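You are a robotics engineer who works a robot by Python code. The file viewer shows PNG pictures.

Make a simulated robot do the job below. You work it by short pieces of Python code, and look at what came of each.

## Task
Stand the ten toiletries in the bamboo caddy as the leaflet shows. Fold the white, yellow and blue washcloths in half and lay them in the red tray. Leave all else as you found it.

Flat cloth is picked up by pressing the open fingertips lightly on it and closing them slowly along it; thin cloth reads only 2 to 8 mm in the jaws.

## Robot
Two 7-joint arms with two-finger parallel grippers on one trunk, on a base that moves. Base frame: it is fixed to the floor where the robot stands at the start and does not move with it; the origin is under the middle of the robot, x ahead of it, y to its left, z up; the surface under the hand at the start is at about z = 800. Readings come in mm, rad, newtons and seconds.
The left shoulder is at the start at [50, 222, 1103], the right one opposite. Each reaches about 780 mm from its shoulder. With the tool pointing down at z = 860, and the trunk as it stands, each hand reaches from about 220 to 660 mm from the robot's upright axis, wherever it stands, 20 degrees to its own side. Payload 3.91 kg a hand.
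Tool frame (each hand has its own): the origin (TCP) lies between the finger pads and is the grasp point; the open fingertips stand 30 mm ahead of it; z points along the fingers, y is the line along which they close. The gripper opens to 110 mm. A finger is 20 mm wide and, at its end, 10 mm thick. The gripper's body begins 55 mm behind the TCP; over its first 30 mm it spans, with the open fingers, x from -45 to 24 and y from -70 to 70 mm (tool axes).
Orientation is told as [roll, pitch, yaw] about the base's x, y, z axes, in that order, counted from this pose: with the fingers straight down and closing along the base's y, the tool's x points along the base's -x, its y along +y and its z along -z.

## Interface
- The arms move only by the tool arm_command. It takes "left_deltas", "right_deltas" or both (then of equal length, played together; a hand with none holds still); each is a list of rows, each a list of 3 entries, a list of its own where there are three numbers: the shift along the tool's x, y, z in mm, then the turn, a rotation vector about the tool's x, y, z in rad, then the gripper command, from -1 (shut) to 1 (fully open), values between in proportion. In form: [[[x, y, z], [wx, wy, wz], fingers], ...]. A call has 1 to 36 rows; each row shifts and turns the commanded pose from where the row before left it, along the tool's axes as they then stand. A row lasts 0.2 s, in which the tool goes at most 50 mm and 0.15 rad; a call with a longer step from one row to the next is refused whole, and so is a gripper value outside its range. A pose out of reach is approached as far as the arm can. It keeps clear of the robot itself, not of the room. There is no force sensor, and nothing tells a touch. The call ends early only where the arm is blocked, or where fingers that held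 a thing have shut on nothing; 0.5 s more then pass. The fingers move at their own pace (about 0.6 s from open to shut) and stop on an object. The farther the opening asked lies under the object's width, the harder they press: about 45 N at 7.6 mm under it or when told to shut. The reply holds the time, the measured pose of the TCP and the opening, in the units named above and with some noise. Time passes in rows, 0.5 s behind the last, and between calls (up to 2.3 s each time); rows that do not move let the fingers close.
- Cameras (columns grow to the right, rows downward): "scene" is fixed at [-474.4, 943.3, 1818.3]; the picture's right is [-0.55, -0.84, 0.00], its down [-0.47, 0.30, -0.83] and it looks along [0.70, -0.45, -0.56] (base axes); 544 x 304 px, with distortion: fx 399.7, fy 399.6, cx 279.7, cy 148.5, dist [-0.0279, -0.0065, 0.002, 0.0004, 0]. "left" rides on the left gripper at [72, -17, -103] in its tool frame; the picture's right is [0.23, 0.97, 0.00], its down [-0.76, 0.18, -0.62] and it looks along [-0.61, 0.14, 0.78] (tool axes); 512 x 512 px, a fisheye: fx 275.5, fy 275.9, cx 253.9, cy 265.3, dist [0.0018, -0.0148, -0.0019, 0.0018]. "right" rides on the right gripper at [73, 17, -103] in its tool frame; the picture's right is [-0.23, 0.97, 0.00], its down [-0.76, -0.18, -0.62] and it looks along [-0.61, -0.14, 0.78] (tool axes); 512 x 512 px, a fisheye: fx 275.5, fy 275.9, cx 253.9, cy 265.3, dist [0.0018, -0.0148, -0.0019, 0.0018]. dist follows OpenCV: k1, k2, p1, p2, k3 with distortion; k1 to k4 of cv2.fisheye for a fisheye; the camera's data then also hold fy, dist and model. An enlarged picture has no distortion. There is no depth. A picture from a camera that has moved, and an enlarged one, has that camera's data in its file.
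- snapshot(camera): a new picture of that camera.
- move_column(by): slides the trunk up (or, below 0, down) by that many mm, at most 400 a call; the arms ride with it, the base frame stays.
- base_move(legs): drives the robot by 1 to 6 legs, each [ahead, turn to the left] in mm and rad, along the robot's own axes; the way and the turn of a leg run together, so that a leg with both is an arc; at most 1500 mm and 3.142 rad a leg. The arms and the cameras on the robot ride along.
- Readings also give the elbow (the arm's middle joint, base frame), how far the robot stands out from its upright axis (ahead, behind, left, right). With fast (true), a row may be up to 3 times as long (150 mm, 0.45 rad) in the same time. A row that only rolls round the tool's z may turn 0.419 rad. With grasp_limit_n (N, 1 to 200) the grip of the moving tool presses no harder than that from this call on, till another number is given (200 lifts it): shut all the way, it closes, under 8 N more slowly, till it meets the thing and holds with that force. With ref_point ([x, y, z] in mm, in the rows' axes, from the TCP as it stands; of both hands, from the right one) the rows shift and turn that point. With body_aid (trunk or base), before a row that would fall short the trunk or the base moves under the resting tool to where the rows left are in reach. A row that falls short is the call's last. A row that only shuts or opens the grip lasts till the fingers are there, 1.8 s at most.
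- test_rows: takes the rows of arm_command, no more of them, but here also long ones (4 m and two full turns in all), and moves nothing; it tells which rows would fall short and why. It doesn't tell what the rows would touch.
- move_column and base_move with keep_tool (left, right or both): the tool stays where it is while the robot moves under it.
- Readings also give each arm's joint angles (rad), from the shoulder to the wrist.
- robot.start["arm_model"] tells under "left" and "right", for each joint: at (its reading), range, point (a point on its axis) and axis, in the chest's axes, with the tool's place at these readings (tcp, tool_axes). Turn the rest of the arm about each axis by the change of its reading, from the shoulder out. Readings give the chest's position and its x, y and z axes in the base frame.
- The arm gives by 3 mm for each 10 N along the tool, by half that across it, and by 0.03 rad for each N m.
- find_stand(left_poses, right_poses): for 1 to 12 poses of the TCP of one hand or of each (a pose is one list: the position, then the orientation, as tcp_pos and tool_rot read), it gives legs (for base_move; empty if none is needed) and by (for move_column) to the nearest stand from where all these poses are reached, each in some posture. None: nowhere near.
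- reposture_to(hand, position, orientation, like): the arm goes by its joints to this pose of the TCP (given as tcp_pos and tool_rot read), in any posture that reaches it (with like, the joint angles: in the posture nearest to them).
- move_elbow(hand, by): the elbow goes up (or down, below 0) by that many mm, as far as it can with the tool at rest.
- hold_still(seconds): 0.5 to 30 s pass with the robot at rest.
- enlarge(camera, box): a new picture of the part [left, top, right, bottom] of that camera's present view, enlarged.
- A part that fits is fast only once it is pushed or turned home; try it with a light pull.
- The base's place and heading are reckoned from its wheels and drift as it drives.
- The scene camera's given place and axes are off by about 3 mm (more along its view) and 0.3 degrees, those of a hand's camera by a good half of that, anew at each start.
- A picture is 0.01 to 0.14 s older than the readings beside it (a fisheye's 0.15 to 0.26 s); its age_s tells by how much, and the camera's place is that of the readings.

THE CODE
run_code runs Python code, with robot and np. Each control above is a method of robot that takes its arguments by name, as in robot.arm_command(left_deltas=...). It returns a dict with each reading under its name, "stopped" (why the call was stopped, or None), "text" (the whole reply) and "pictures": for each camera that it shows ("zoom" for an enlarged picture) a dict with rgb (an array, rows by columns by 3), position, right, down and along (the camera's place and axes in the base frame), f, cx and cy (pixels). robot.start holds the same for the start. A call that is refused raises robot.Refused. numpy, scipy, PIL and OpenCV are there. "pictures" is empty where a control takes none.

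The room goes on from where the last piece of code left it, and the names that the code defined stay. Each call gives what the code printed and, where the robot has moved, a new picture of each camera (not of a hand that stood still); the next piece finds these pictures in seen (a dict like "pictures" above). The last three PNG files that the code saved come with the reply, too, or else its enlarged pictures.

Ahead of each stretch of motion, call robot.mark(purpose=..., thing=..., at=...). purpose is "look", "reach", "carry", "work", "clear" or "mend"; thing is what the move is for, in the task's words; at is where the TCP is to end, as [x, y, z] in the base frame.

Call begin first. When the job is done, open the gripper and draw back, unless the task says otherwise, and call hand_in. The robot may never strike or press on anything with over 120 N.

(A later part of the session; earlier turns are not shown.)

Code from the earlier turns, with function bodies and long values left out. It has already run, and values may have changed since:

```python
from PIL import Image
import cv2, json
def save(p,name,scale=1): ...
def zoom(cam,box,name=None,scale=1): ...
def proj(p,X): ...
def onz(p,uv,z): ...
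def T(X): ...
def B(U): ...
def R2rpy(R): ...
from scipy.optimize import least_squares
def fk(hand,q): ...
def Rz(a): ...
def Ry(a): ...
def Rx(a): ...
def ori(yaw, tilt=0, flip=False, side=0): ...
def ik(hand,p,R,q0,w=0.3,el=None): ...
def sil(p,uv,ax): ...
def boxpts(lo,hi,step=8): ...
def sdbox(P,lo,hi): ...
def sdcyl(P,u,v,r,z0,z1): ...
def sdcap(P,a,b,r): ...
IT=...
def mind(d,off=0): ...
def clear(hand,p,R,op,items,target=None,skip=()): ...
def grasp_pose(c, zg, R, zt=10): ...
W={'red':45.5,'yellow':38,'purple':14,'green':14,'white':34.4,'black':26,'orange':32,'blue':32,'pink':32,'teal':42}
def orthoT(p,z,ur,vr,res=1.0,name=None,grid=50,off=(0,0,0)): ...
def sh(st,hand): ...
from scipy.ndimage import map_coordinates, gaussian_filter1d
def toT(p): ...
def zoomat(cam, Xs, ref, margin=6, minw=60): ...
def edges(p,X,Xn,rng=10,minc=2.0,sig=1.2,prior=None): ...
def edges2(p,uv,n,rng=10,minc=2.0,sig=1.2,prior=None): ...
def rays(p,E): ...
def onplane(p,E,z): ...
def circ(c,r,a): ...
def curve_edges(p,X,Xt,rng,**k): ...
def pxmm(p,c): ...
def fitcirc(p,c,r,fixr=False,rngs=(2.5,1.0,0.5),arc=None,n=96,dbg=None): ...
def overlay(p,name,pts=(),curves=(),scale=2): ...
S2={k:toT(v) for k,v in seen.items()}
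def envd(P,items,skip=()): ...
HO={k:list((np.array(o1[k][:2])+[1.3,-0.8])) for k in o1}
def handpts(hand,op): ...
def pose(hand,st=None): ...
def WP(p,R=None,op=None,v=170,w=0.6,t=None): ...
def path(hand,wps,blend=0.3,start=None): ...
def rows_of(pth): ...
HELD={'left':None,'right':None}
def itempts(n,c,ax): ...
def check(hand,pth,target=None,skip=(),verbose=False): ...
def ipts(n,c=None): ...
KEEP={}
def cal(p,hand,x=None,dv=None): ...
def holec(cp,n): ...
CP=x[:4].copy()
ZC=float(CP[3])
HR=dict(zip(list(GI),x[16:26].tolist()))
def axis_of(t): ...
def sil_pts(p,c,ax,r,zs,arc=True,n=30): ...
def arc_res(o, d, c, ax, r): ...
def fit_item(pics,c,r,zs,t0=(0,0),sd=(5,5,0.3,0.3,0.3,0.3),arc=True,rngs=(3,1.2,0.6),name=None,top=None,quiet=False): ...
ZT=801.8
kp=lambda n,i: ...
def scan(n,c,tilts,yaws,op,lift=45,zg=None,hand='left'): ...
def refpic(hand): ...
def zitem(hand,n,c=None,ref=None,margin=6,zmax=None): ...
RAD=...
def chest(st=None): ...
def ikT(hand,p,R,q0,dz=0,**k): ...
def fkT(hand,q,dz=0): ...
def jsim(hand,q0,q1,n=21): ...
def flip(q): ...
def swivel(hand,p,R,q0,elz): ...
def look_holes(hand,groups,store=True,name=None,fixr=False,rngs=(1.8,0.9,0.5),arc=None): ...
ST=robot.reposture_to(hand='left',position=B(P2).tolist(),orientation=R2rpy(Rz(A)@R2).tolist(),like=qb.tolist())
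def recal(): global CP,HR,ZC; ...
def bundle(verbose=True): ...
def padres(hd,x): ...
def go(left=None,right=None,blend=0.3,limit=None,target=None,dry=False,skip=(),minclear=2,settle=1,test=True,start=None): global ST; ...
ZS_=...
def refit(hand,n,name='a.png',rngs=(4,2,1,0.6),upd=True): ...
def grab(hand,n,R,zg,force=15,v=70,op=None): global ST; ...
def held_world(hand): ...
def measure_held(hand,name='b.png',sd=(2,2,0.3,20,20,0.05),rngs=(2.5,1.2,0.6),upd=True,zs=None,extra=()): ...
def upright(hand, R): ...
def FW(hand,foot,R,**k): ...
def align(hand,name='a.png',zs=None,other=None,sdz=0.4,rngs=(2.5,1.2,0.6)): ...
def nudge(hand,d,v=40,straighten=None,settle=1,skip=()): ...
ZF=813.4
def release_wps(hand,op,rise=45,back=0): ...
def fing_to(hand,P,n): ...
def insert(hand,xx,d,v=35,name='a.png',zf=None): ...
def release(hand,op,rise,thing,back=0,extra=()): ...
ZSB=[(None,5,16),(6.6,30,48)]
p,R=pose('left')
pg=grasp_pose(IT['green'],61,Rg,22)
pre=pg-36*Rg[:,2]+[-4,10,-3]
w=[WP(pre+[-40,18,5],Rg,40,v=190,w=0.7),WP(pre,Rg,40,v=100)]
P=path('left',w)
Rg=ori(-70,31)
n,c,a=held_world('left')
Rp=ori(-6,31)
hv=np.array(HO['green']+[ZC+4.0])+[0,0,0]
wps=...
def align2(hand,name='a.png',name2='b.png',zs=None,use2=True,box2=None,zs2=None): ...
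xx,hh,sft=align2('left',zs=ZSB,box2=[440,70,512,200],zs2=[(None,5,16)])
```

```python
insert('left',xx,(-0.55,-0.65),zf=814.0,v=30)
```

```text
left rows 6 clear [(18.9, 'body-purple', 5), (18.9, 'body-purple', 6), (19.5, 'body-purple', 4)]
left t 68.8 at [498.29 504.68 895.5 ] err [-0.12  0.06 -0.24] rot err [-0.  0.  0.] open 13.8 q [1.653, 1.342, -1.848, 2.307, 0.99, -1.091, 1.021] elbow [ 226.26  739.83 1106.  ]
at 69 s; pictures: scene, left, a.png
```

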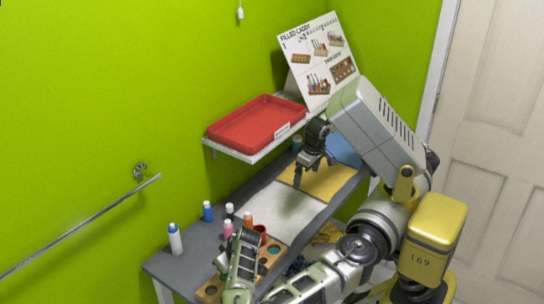

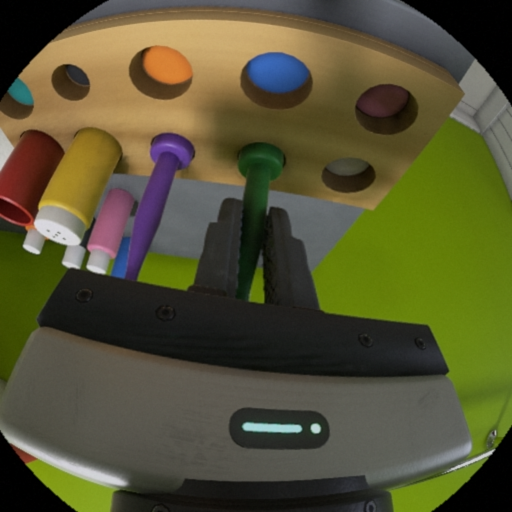

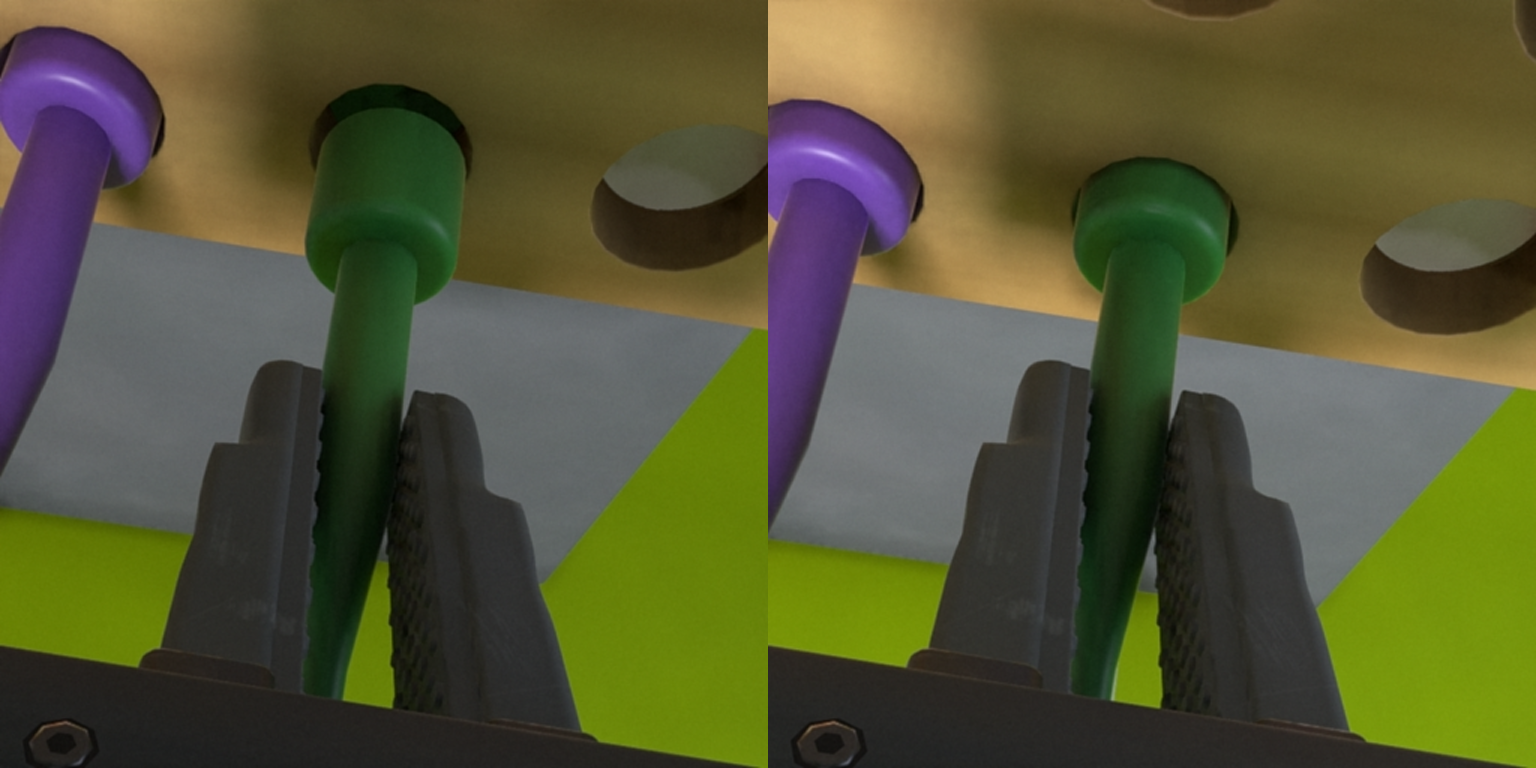

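```python
IT['green']=HO['green']+[ZF]
scan('white',IT['white'],(26,30,34),(-35,-25,-15,-5),52,lift=40,zg=(80,12))
scan('white',HO['white']+[ZF],(26,30,34),(-75,-60,-45,-30),46,lift=0,zg=(80,12))
release('left',38,92,"green toothbrush",back=10)
Rg=ori(-20,30); pg=grasp_pose(IT['white'],80,Rg,12); pre=pg-40*Rg[:,2]+[-10,3,0]
robot.mark(purpose="reach",thing="white can",at=B(pg).tolist())
p,R=pose('left')
w=[WP([560,512,998],ori(-10,31),46,v=170),WP(pre+[-35,6,32],Rg,52,v=190),WP(pre,Rg,52,v=100)]
P=path('left',w); print(fing_to('left',P,'white'))
_=go(left=w)
xx=refit('left','white')
```

```text
white 26 -35:15wrai -25:23wrai -15:26bwhi -5:26bwhi
white 30 -35:20fwal -25:24fwal -15:26bwhi -5:26bwhi
white 34 -35:19fwal -25:23fwal -15:28bwhi -5:28bwhi
white 26 -75:26bwhi -60:26bwhi -45:18fgre -30:14fgre
white 30 -75:26bwhi -60:25fgre -45:17fgre -30:13fgre
white 34 -75:28bwhi -60:24fgre -45:16fgre -30:13fgre
fingers to item [-1.5, 3.5, 8.9, 10.6, 9.0, 8.8, 10.4, 18.5]
left rows 7 clear [(13.3, 'body-green', 0), (13.3, 'body-green', 1), (13.3, 'body-green', 2)]
left t 71.1 at [493.   505.18 996.7 ] err [-0.17 -0.04  0.63] rot err [-1.49  2.17 -1.03] open 37.8 q [1.843, 1.36, -1.637, 2.32, 1.333, -1.33, 0.895] elbow [ 219.01  740.56 1125.  ]
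[194.7, 184.6, 159.0, 128.6, 94.9, 61.6, 36.4, 20.4, 12.6, 11.0]
left rows 10 clear [(11.0, 'fing-white', 9), (11.0, 'fing-white', 10), (12.6, 'fing-white', 8)]
left t 73.3 at [686.72 513.92 925.8 ] err [ 0.78  0.31 -1.03] rot err [-4.41 -2.02  2.45] open 52.6 q [1.656, 0.901, -1.744, 1.431, 1.531, -0.956, 0.222] elbow [ 339.03  674.38 1117.  ]
fit [722.57 500.85 801.8    0.     0.    16.85] sd [0.13 0.07 0.01 0.01 0.01 0.07] | 0s 15/15 -0.04, 0s 15/15 -0.04, 0a 40/40 0.00
white moved [ 2.19 -0.86]
at 73 s; pictures: scene, left, a.png
```

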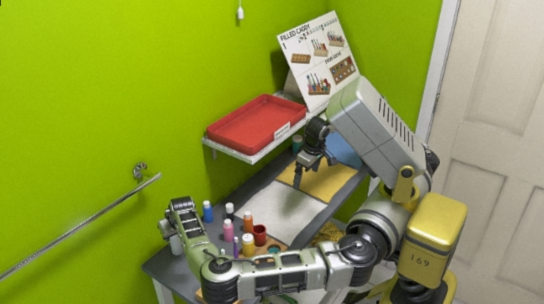

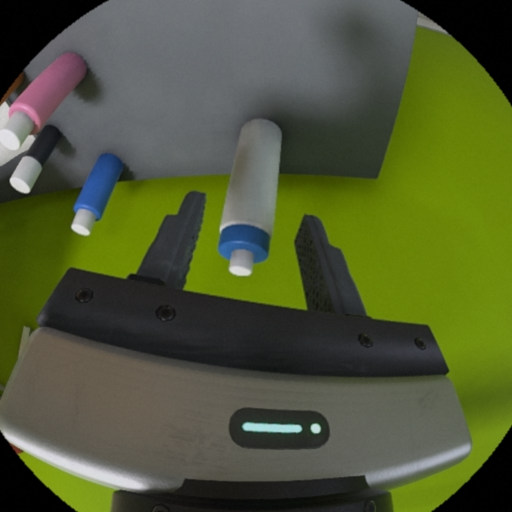

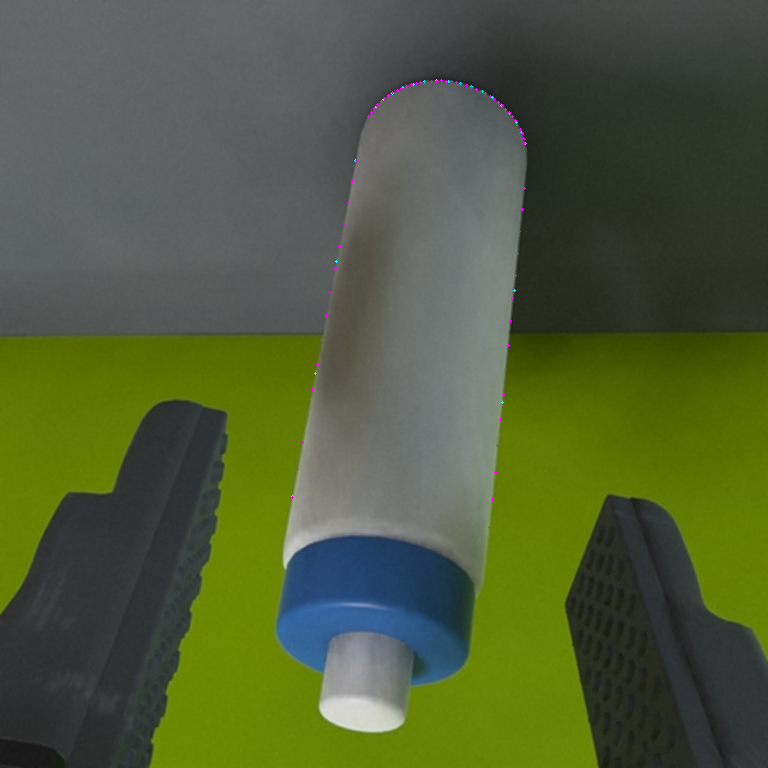

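```python
IT['white'][0]+=0.7
grab('left','white',Rg,(78,12),force=18,v=70)
W['white']=ST['left_opening']
n,c,a=held_world('left'); Rp=ori(-65,30); hv=np.array(HO['white']+[ZC+4.2])+[-0.7,0,0]
wps=[FW('left',c+[-10,4,26],ori(-24,30),v=100),FW('left',[635,555,850],ori(-58,30),v=160,w=0.75),FW('left',hv+[16,4,20],Rp,v=170,w=0.75),FW('left',hv+[0,0,12],Rp,v=90),FW('left',hv,Rp,v=50)]
robot.mark(purpose="carry",thing="white can",at=B(wps[-1]['p']-[0,0,18]).tolist())
_=go(left=wps)
xx,hh,sft=align2('left',zs=[(None,5,55)],use2=False)
```

```text
clear [(23.4, 'fing-wall', 5), (26.5, 'fing-wall', 4), (32.3, 'body-green', 0)] target 8.709962223724038
None t 76.0 err [-0.05 -0.44  0.51] rot err [2.86 2.79 3.45] open 33.1 foot in tool [39.05  0.26 80.08] q [1.569, 0.771, -1.735, 1.243, 1.539, -0.901, 0.162]
left rows 14 clear [(26.0, 'fing-green', 10), (26.8, 'fing-wall', 0), (26.9, 'item-green', 12)]
left t 78.9 at [508.13 569.02 919.9 ] err [-0.57  1.35 -0.59] rot err [ 4.55 -2.68  1.33] open 33.1 q [1.541, 1.452, -1.597, 1.847, 1.92, -1.143, -0.826] elbow [ 194.68  747.04 1101.  ]
fit [509.54 565.02 830.78  -0.96  -5.44  16.87] sd [0.19 0.26 0.37 5.34 6.73 0.05] | 0s 14/14 -0.09, 0s 14/15 -0.09, 0a 39/40 0.01
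foot [509.54 565.02 830.78] (kin [511.24 564.25 830.99] ) tilt [-0.96 -5.44] hole [512.38 560.57 827.39] (model [512.26 562.5  827.39] ) med 0.18 n 87 => shift [ 2.84 -4.46]
view dir [-0.54  0.84] along -5.283188680504313 lateral 0.03381864195499864 tan 0.7362654491558678 | with d=0.9: [ 2.48 -3.9 ]
at 79 s; pictures: scene, left, a.png
```

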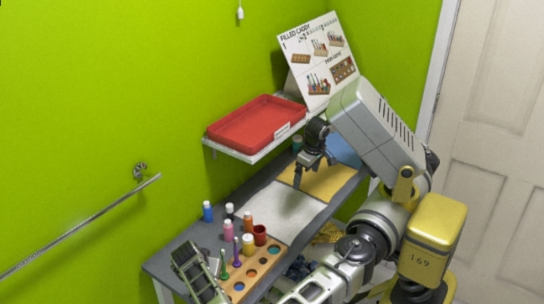

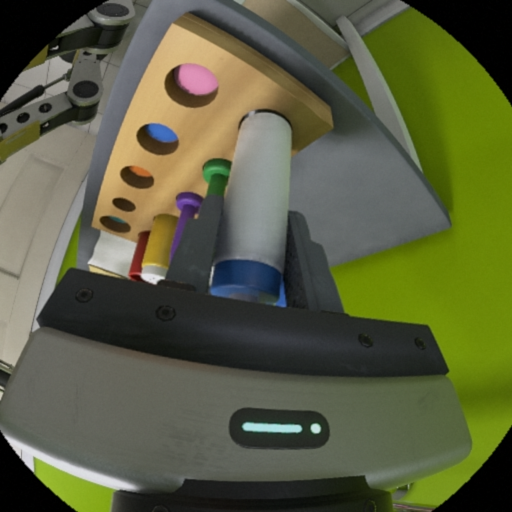

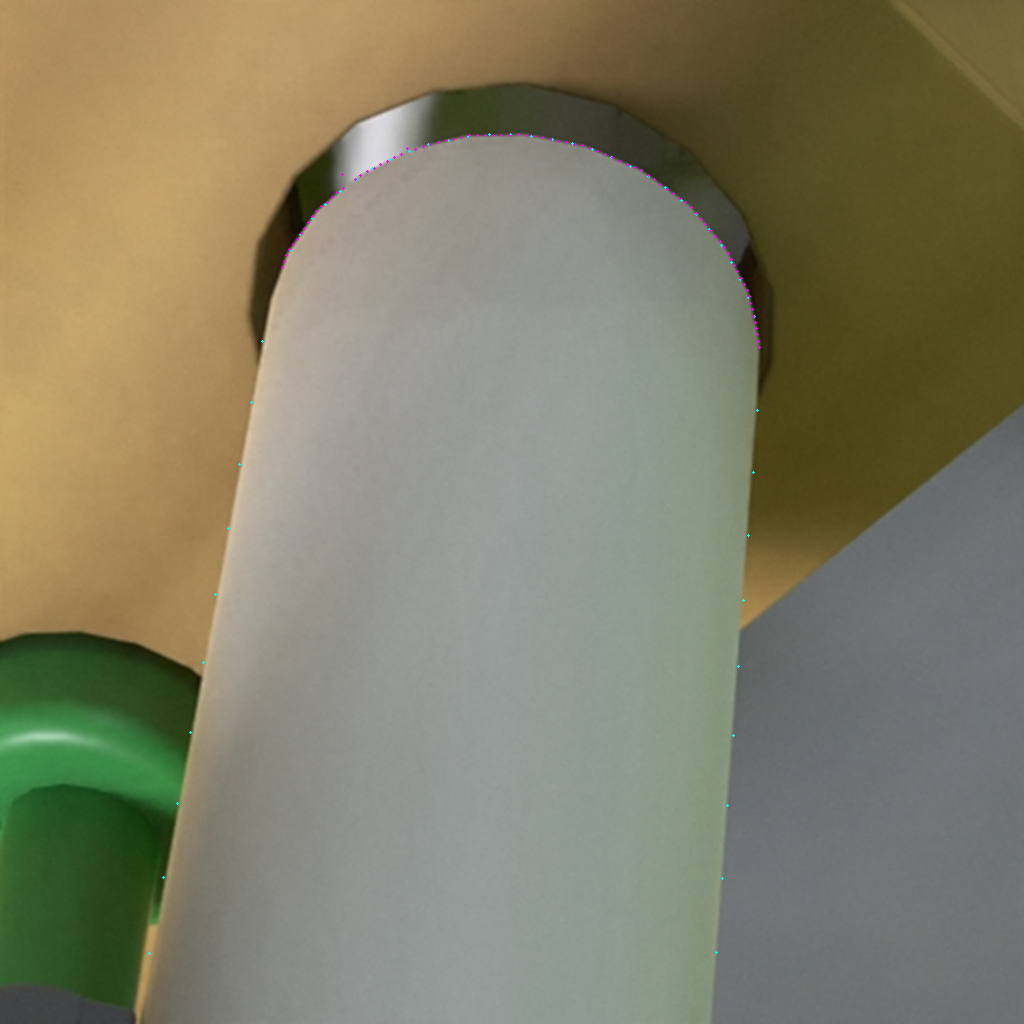

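```python
def edges2(p,uv,n,rng=10,minc=2.0,sig=1.2,prior=None):
    n=n/np.linalg.norm(n,axis=1)[:,None]; t=np.stack([-n[:,1],n[:,0]],1)
    s=np.arange(-rng-3,rng+3.01,0.5); im=np.asarray(p['rgb'],float); H,Wd=im.shape[:2]
    prof=0
    for o in (-1.5,0,1.5):
        Q=uv[:,None,:]+s[None,:,None]*n[:,None,:]+o*t[:,None,:]
        prof=prof+np.stack([map_coordinates(im[...,c],[Q[...,1],Q[...,0]],order=1,mode='nearest') for c in range(3)],-1)/3
    g=np.linalg.norm(gaussian_filter1d(prof,sig*2,axis=1,order=1),axis=-1)*2
    if 'mask' in p:
        Q=uv[:,None,:]+s[None,:,None]*n[:,None,:]; g=g*(map_coordinates(p['mask'],[Q[...,1],Q[...,0]],order=0,mode='nearest')==0)
    gw=g*np.exp(-0.5*(s/(prior or rng))**2)[None]; gw[:,:6]=0; gw[:,-6:]=0
    i=gw.argmax(1); k=np.arange(len(uv))
    for _ in range(4):
        i=np.clip(i,1,len(s)-2); i=i+(g[k,i+1]>g[k,i]).astype(int)-((g[k,i-1]>g[k,i])&(g[k,i+1]<=g[k,i])).astype(int)
    i=np.clip(i,1,len(s)-2)
    a,b,c=g[k,i-1],g[k,i],g[k,i+1]; d=np.clip(0.5*(a-c)/np.minimum(a-2*b+c,-1e-9),-1,1)
    E=uv+(s[i]+0.5*d)[:,None]*n
    ok=(b>minc)&(a>0)&(c>0)&(E[:,0]>3)&(E[:,0]<Wd-4)&(E[:,1]>3)&(E[:,1]<H-4)&np.isfinite(E).all(1)
    return E,ok
def masked(z,x,hgt=20,grow=5):
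    P=np.vstack([X for _,_,X,_ in sil_pts(z,x[:3],axis_of(x[3:5]),x[5],[(None,2.5,hgt+25)],True,20)])
    m=np.zeros(z['rgb'].shape[:2],np.uint8); cv2.fillConvexPoly(m,cv2.convexHull(np.round(proj(z,P)).astype(np.int32)),1)
    q=dict(z); q['mask']=cv2.dilate(m,cv2.getStructuringElement(cv2.MORPH_ELLIPSE,(2*grow+1,2*grow+1))); return q
def align(hand,name='a.png',zs=None,other=None,sdz=0.4,rngs=(2.5,1.2,0.6)):
    n,c,a=held_world(hand); ref=refpic(hand); hc=np.array(HO[n]+[ZC])
    P=itempts(n,c,a); P=np.vstack([P[P[:,2]<c[2]+40],circ(hc,HR[n]+3,np.linspace(0,6.28,12))])
    z=cal(zoomat(hand,P,ref,margin=4),hand); zs=zs or [(None,5,30)]
    xx=fit_item([z],c,RAD[n],zs,t0=a[:2]/a[2]*1000,sd=(2,2,sdz,8,8,0.06),rngs=rngs,name=None)
    d=z['position'][:2]-hc[:2]; a0=np.arctan2(d[1],d[0])
    hh,r,e,E=fitcirc(masked(z,xx),hc,HR[n],True,(3,1.2,0.6),arc=(a0-1.35,a0+1.35))
    overlay(z,name,[E],[X for _,_,X,_ in sil_pts(z,xx[:3],axis_of(xx[3:5]),xx[5],zs,True,20)],scale=2)
    print('foot',xx[:3],'(kin',c,') tilt',xx[3:5],'hole',hh,'(model',hc,') med %.2f n %d'%(e,len(E)),'=> shift',hh[:2]-xx[:2])
    return xx,hh,z
xx,hh,sft=align2('left',zs=[(None,5,55)],use2=False)
z=cal(zoomat('left',circ(HO['pink']+[ZC],21,np.linspace(0,6.28,12)),refpic('left')),'left')
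for zz_ in (826.4,827.4,828.4): print(zz_,fitcirc(z,HO['pink']+[zz_],HR['pink'])[:3],HR['pink'],HO['pink'])
```

```text
fit [509.54 565.02 830.78  -0.97  -5.43  16.87] sd [0.19 0.26 0.37 5.34 6.73 0.05] | 0s 14/14 -0.09, 0s 14/15 -0.09, 0a 39/40 0.01
foot [509.54 565.02 830.78] (kin [511.24 564.25 830.99] ) tilt [-0.97 -5.43] hole [510.25 563.35 827.39] (model [512.26 562.5  827.39] ) med 0.12 n 96 => shift [ 0.71 -1.68]
view dir [-0.54  0.84] along -1.7913959142301101 lateral 0.31162856727186267 tan 0.7124211378335374 | with d=0.9: [ 0.36 -1.14]
826.4 (array([453.08, 562.83, 826.4 ]), np.float64(17.09302576938475), 0.04963021519313493) 17.21454350160163 [np.float64(454.2597452146132), np.float64(562.725863881262)]
827.4 (array([453.02, 563.53, 827.4 ]), np.float64(16.97710477689567), 0.049273623546522316) 17.21454350160163 [np.float64(454.2597452146132), np.float64(562.725863881262)]
828.4 (array([452.96, 564.22, 828.4 ]), np.float64(16.861187371417373), 0.04896204293768314) 17.21454350160163 [np.float64(454.2597452146132), np.float64(562.725863881262)]
at 79 s; pictures: a.png
```

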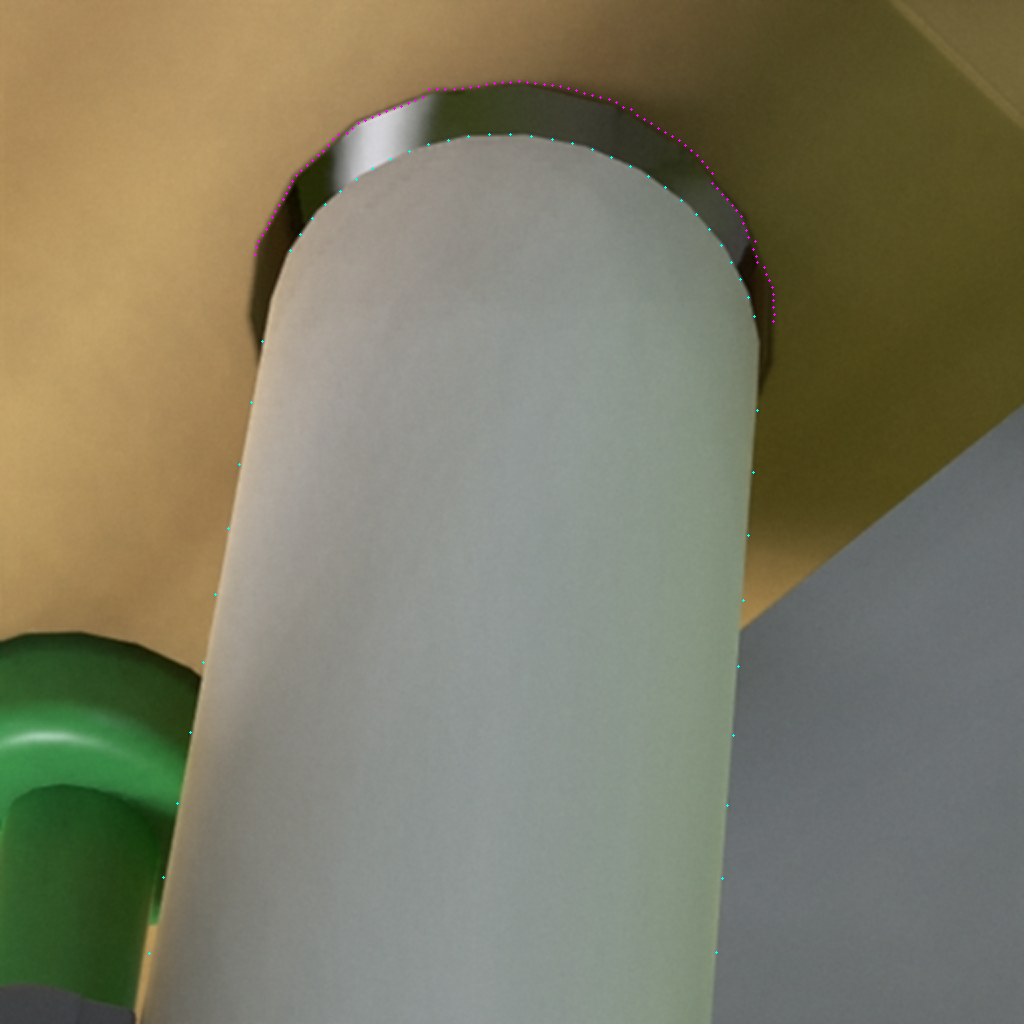

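```python
def local_plane(hand,names,name=None):
    ref=refpic(hand); D=[]; ims=[]
    for n in names:
        z=cal(zoomat(hand,circ(HO[n]+[ZC],HR[n]+4,np.linspace(0,6.28,12)),ref),hand)
        c,r,e,E=fitcirc(z,HO[n]+[ZC],HR[n],False,(2.5,1,0.5)); print(n,c[:2]-HO[n],'dr %.2f med %.2f n %d'%(r-HR[n],e,len(E))); ims.append(overlay(z,None,[E],scale=1))
        if len(E)>60 and abs(r-HR[n])<0.5: D.append((n,z,E))
    def f(x):
        e=[]
        for n,z,E in D:
            c=holec(x[:4],n); Q=onplane(z,E[::3],x[3]); e.append((np.hypot(*(Q-c)[:,:2].T)-HR[n]-x[4])/0.2)
        return np.concatenate(e+[[(x[2]-CP[2])/8,x[4]/0.1,(x[3]-ZC)/1.5]])
    s=least_squares(f,np.r_[CP,0.]); print('local caddy',s.x,'sd',np.sqrt(np.diag(np.linalg.inv(s.jac.T@s.jac))))
    if name: Image.fromarray(np.hstack(ims[:3])).save(name)
    return s.x
lx=local_plane('left',['pink','blue','orange'],'b.png')
print('white hole local',holec(lx,'white'))
```

```text
pink [-1.25  0.79] dr -0.24 med 0.05 n 96
blue [-1.22  1.63] dr -0.24 med 0.05 n 96
orange [-1.32  2.33] dr -0.23 med 0.06 n 95
local caddy [481.61 446.04  -4.68 825.42  -0.01] sd [0.05 0.1  0.61 0.09 0.02]
white hole local [511.15 561.9  825.42]
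at 79 s; pictures: b.png
```

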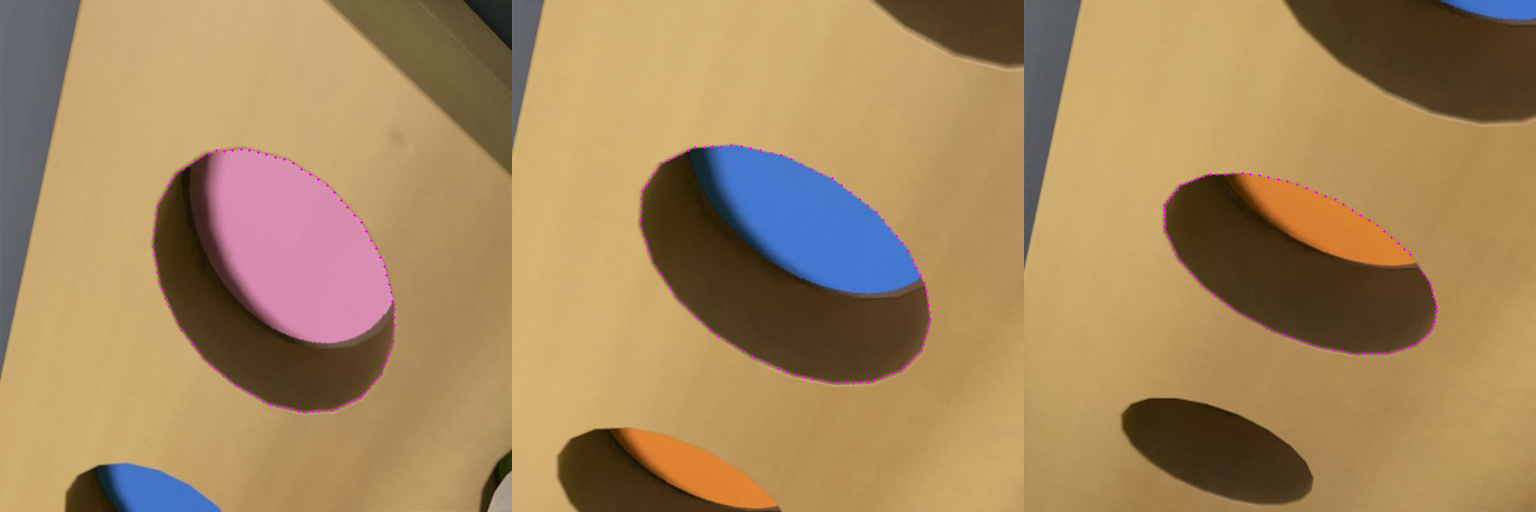

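```python
_=nudge('left',[0.7,-1.7,-1.2],v=12)
xx,hh,sft=align2('left',zs=[(None,5,55)],use2=False)
z=toT(zoom('right',[400,60,512,260])); overlay(cal(z,'right'),'b.png',curves=[circ(hh,HR['white'],np.linspace(0,6.28,40))],scale=2)
save(zoom('scene',[185,255,245,304]),'c.png',2)
```

```text
left rows 4 clear [(27.0, 'item-green', 3), (27.0, 'item-green', 4), (27.4, 'item-green', 2)]
left t 79.8 at [509.6  567.57 919.1 ] err [0.77 0.25 0.4 ] rot err [ 0. -0. -0.] open 33.1 q [1.539, 1.445, -1.597, 1.843, 1.918, -1.14, -0.822] elbow [ 196.91  747.23 1100.  ]
fit [510.95 563.55 829.99  -0.75  -5.3   16.87] sd [0.19 0.26 0.37 5.33 6.72 0.05] | 0s 14/14 -0.08, 0s 14/15 -0.08, 0a 39/40 0.01
foot [510.95 563.55 829.99] (kin [512.71 562.81 830.19] ) tilt [-0.75 -5.3 ] hole [511.51 561.99 827.39] (model [512.26 562.5  827.39] ) med 0.08 n 96 => shift [ 0.56 -1.56]
view dir [-0.54  0.84] along -1.6149286163613592 lateral 0.3655121883596366 tan 0.7146617208468979 | with d=0.9: [ 0.22 -1.02]
at 80 s; pictures: scene, a.png, b.png, c.png
```

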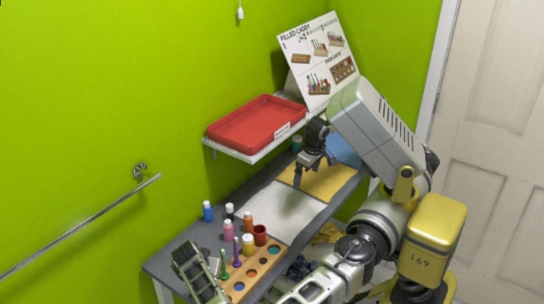

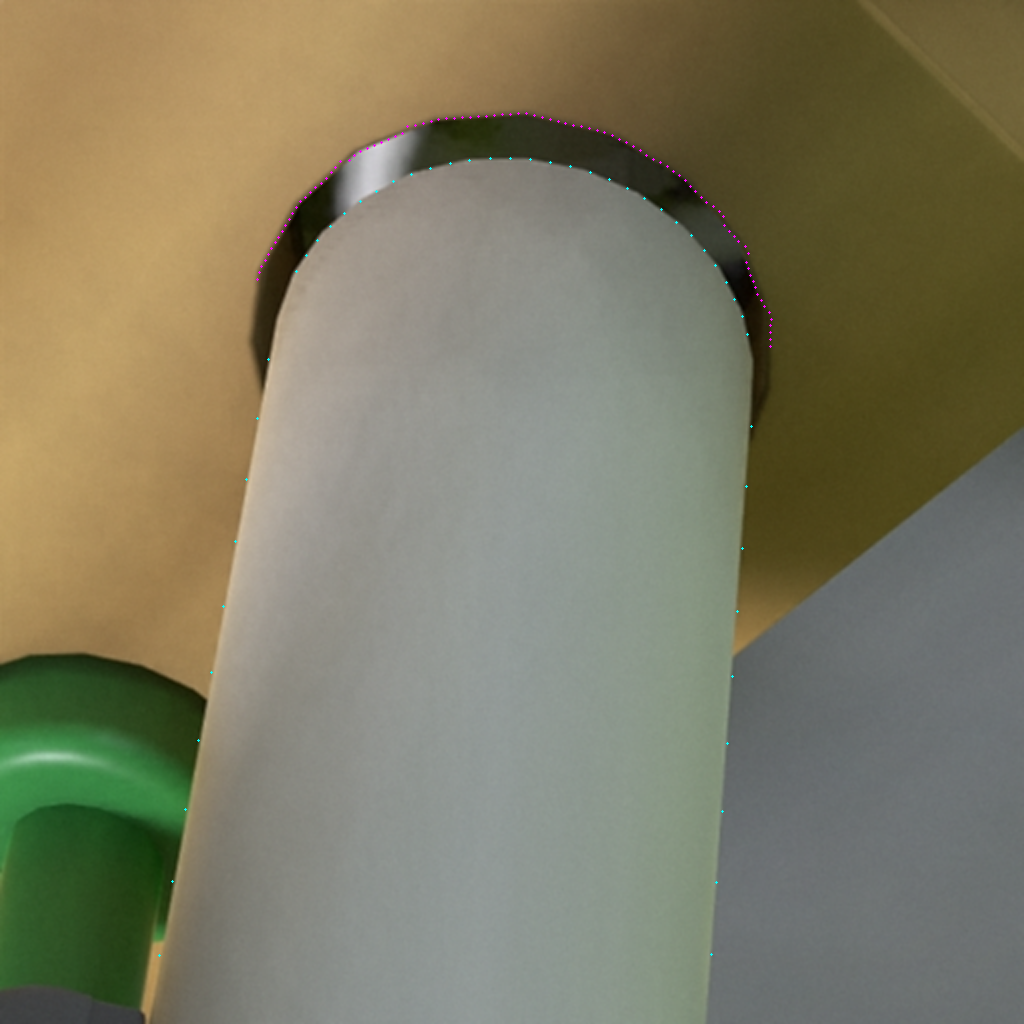

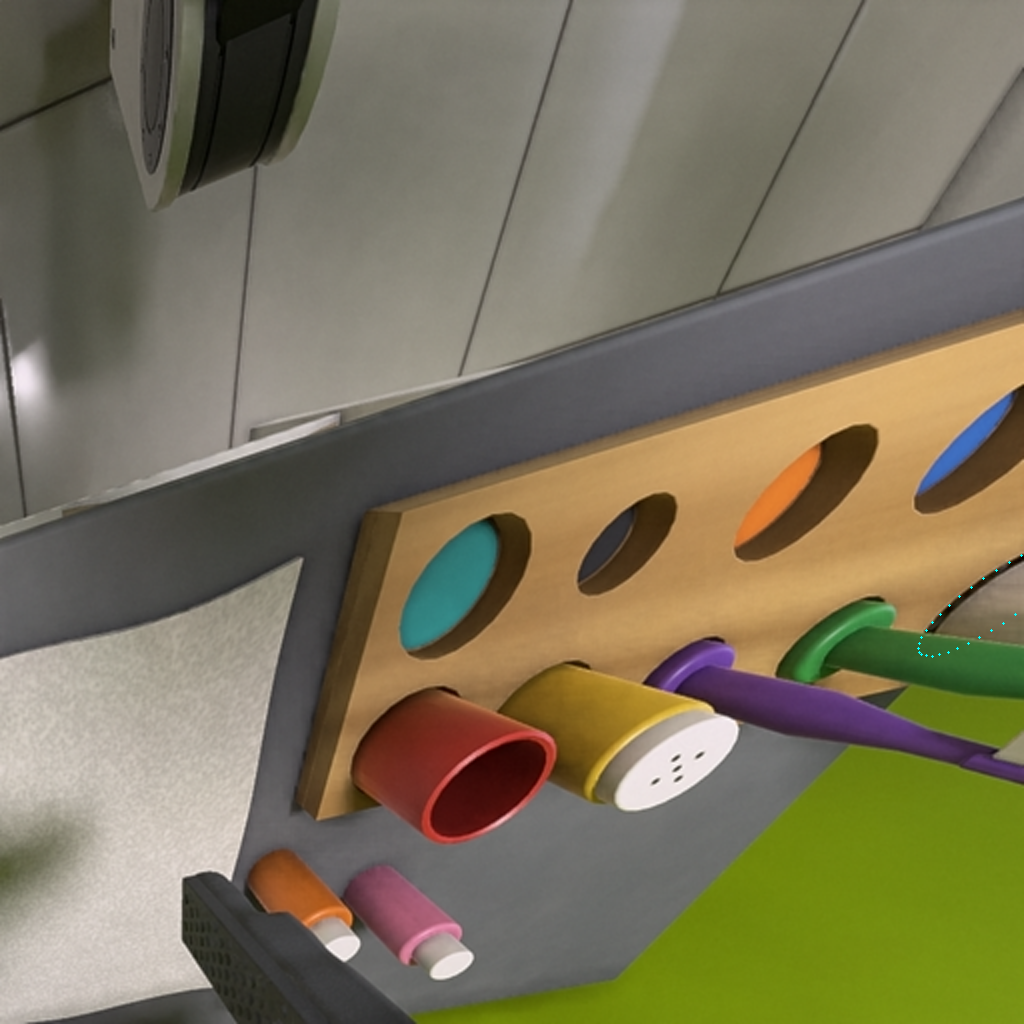

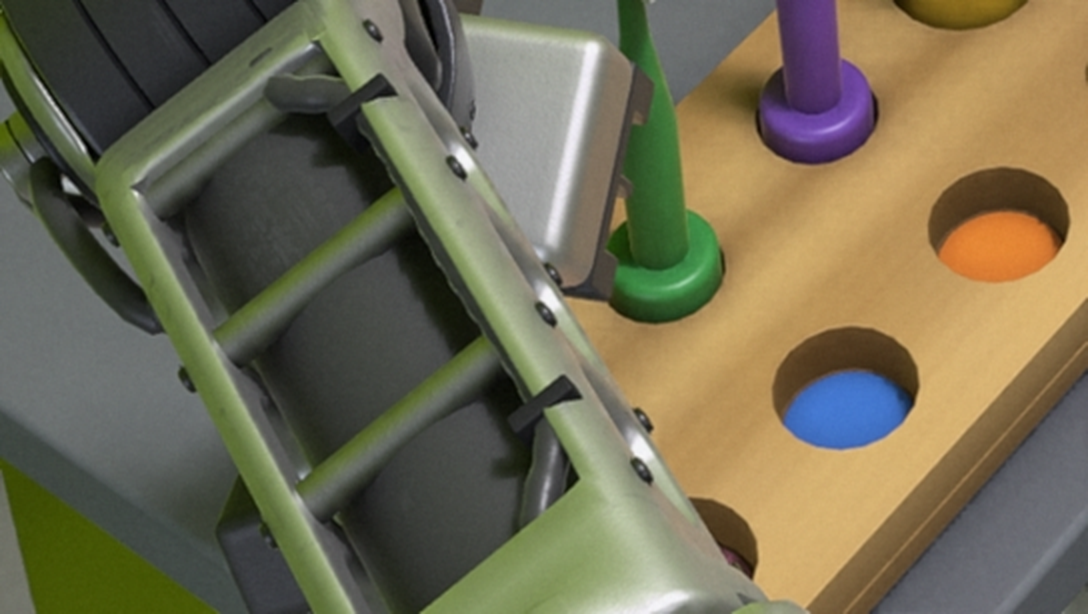

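```python
lx=local_plane('left',['pink','blue','orange'])
best=None
for box in ([470,100,512,170],[450,90,512,180],[480,120,512,160],[430,90,512,190]):
    z=cal(toT(zoom('right',box)),'right'); uv=proj(z,np.array([hh[0]-5,hh[1]-17,ZC])); print(box,z['f'],uv)
    if 10<uv[0]<500 and 10<uv[1]<500 and (best is None or z['f']>best['f']): best=z
zr=best; d=zr['position'][:2]-hh[:2]; D=np.linalg.norm(d); d/=D; a0=np.arctan2(d[1],d[0]); t2=(D-17)/(zr['position'][2]-ZC)
a=a0+np.linspace(-0.05,0.6,8); X=circ(hh,HR['white'],a); uv=proj(zr,X)
im=np.asarray(zr['rgb'],float).mean(2); s=np.arange(-8,14,0.25)
for k in range(0,8,2):
    Y=hh+(HR['white']-s[:,None])*np.array([np.cos(a[k]),np.sin(a[k]),0]); q=proj(zr,Y); pr=map_coordinates(im,[q[:,1],q[:,0]],order=1,mode='nearest'); g=np.gradient(gaussian_filter1d(pr,1.0))
    print(k,'rim at',s[g.argmin()],'can edge at',s[g.argmax()],'gap',s[g.argmax()]-s[g.argmin()])
print('d2',d,'tan',t2,'foot above rim',xx[2]-ZC)
overlay(zr,'b.png',curves=[X],scale=2)
```

```text
pink [-0.62 -0.6 ] dr 0.05 med 0.06 n 96
blue [-0.75 -0.57] dr -0.02 med 0.06 n 96
orange [-0.81 -0.77] dr 0.01 med 0.05 n 96
local caddy [481.97 446.17  -5.63 827.61  -0.01] sd [0.05 0.1  0.61 0.09 0.02]
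[470, 100, 512, 170] 305.9 [468.01 380.57]
[450, 90, 512, 180] 292.5 [470.09 363.73]
[480, 120, 512, 160] 987.6 [816.95 106.49]
[430, 90, 512, 190] 282.0 [471.47 350.68]
0 rim at -0.5 can edge at 4.75 gap 5.25
2 rim at -0.25 can edge at 5.0 gap 5.25
4 rim at 0.0 can edge at 4.75 gap 4.75
6 rim at -0.25 can edge at 4.5 gap 4.75
d2 [-0.3  -0.95] tan 1.6571384391991435 foot above rim 2.598667233616652
at 80 s; pictures: b.png
```

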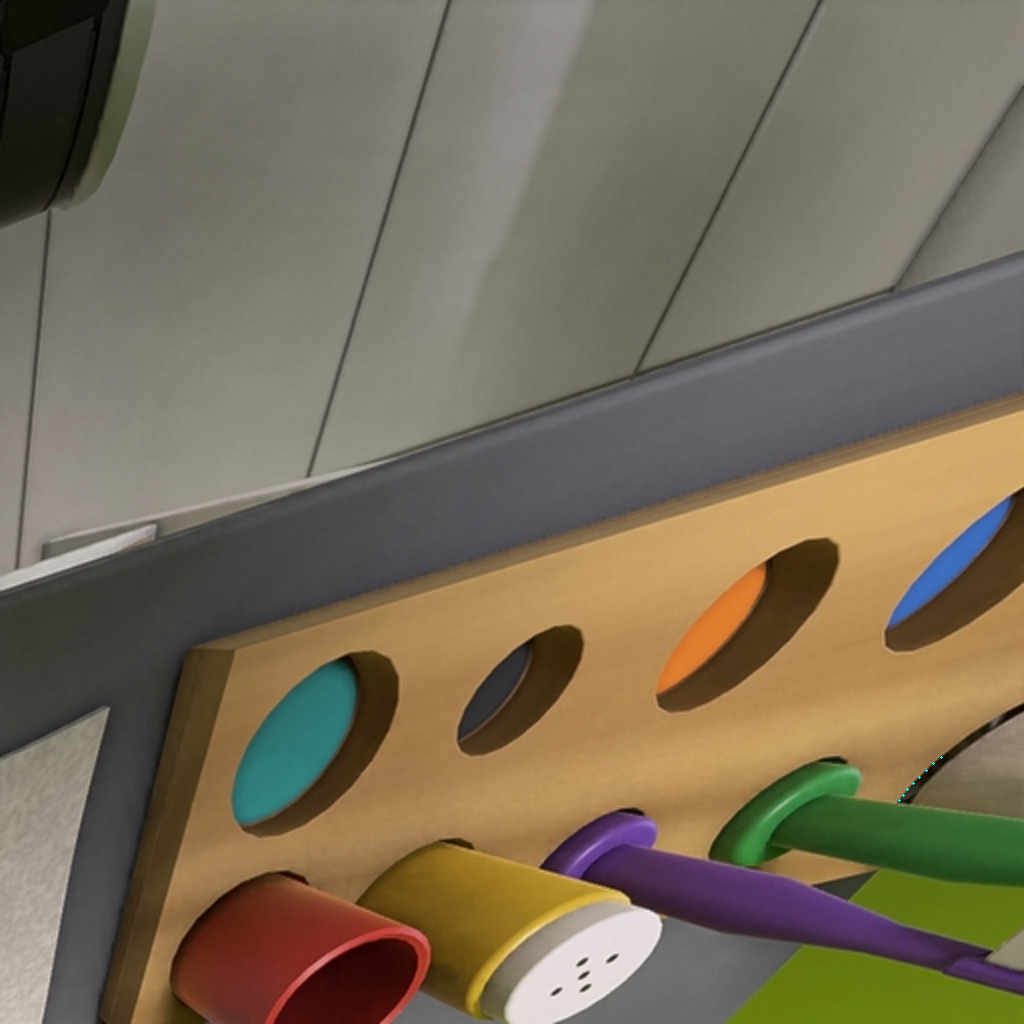

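```python
insert('left',xx,(0.0,-0.75),zf=813.7,v=30)
```

```text
left rows 6 clear [(26.3, 'fing-green', 2), (26.3, 'fing-green', 3), (26.3, 'fing-green', 4)]
left t 81.1 at [509.39 566.25 902.6 ] err [-0.2  -0.57 -0.21] rot err [-1.64  1.16 -0.99] open 33.1 q [1.504, 1.44, -1.614, 1.841, 1.908, -1.093, -0.836] elbow [ 197.84  746.86 1098.  ]
at 81 s; pictures: scene, left, a.png
```

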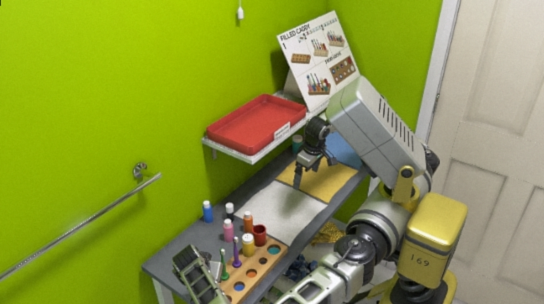

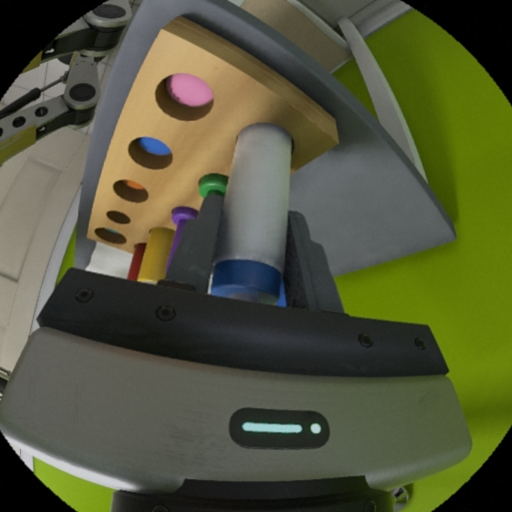

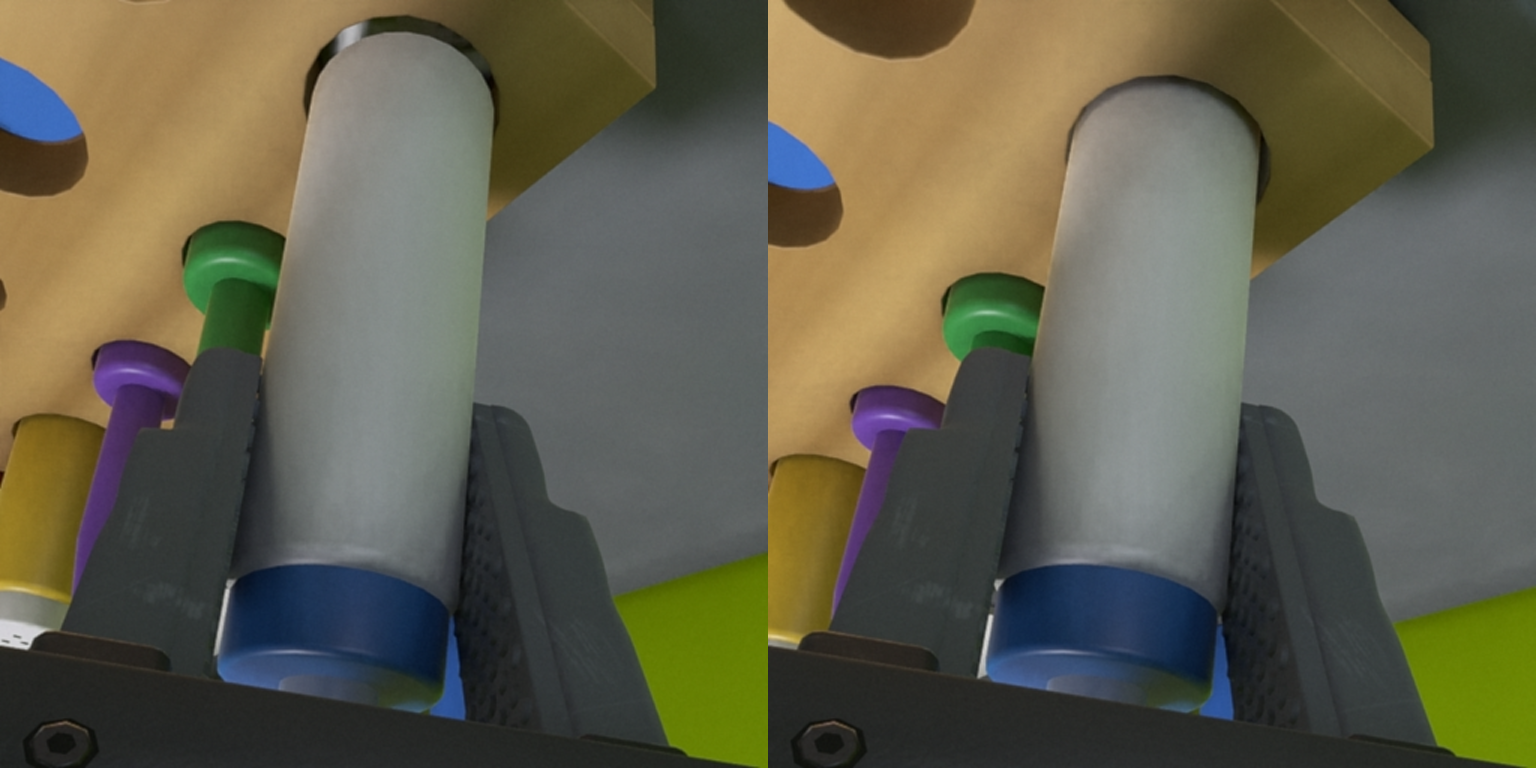

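```python
release('left',52,72,"white can",back=8)
zt=cal(KEEP['teal'][0][1],'right'); c0=onz(cal(S2['right'],'right'),(50,338.5),880); print(c0)
xx=fit_item([zt],[c0[0],c0[1],ZT],RAD['teal'],ZS_['teal'],sd=(8,8,0.01,0.01,0.01,0.1),rngs=(8,4,2,1),name='a.png'); IT['teal']=[xx[0],xx[1],ZT]
def armcheck(hand,pth,elz=None):
    q=np.array(ST[hand+'_joint angles']); out=[]
    for p,R,o in pth[::2]+[pth[-1]]:
        q,e=ikT(hand,p,R,q) if elz is None else swivel(hand,p,R,q,elz)
        P=fkT(hand,q)[2]; s=np.linspace(0,1,12)[:,None]
        fa=mind(envd(P[3]*(1-s)+P[5]*s,IT),46); ua=mind(envd(P[1]*(1-s)+P[3]*s,IT),58); m=min(fa,ua)
        out.append('%.0f%s%s' % (m[0],m[1][:4],'' if e<1 else '!%.0f'%e))
    return ' '.join(out)+' elbow %s q %s'%(P[3],q)
scan('teal',IT['teal'],(40,45,50),(-30,-20,-10,0),60,lift=25,hand='right',zg=(52,12))
scan('teal',HO['teal']+[ZF],(40,45,50),(-10,0,15,30,45),56,lift=0,hand='right',zg=(52,12))
Rg=ori(-12,48); pg=grasp_pose(IT['teal'],50,Rg,12); pre=pg-38*Rg[:,2]+[-22,5,-8]
wr=[WP([520,-120,915],ori(-10,44),70,v=190),WP(pre+[-40,12,12],Rg,62,v=170),WP(pre,Rg,62,v=100)]
P=go(right=wr,dry=True)['right']
print(armcheck('right',P)); print(armcheck('right',P,1160)); print(armcheck('right',[(pg,Rg,60),(pg+[0,0,20],Rg,60)],1160))
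```

```text
fingers to item [-1.3, 2.1, 5.9, 7.8, 7.8, 7.9, 15.8, 22.6]
left rows 7 clear [(24.7, 'body-white', 2), (24.8, 'body-white', 1), (24.9, 'body-white', 0)]
left t 83.3 at [507.18 569.61 982.1 ] err [-0.51 -0.22  0.55] rot err [ 0. -0. -8.] open 52.2 q [1.618, 1.445, -1.475, 1.834, 1.963, -1.321, -0.764] elbow [ 196.91  747.23 1107.  ]
[ 702.27 -193.27  880.  ]
fit [ 701.38 -184.73  801.8    -0.     -0.     20.85] sd [0.2  0.28 0.01 0.01 0.01 0.1 ] | 0s 0/6 9.00, 0s 11/15 0.03, 0a 15/27 -0.04
teal 40 -30:1wshe -20:1wshe -10:1wshe 0:1wshe
teal 45 -30:13wshe -20:13wshe -10:13wshe 0:14wshe
teal 50 -30:26wshe -20:27wshe -10:28wshe 0:28wshe
teal 40 -10:16fcad 0:16fcad 15:15fred 30:7fred 45:-2fred
teal 45 -10:16fcad 0:16fcad 15:15fred 30:7fred 45:-2fred
teal 50 -10:17fcad 0:17fcad 15:14fred 30:6fred 45:-3fred
right rows 15 clear [(22.0, 'fing-teal', 14), (22.0, 'fing-teal', 15), (26.2, 'fing-teal', 13)]
every row is in reach
100tray 105tray 112shel 120shel 124shel 89shel 62shel 52shel 52shel elbow [ 255.63 -262.26 1087.17] q [ 1.48  1.21 -1.78  1.72  0.7  -0.77  1.17]
100tray 105tray 112shel 120shel 124shel 89shel 62shel 52shel 52shel elbow [ 282.97 -242.6  1159.51] q [ 2.04  1.04 -2.55  1.72  0.65 -0.58  1.54]
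37shel 23shel elbow [ 318.47 -218.04 1160.  ] q [ 1.96  0.91 -2.51  1.47  0.84 -0.46  1.42]
at 83 s; pictures: scene, left, a.png
```

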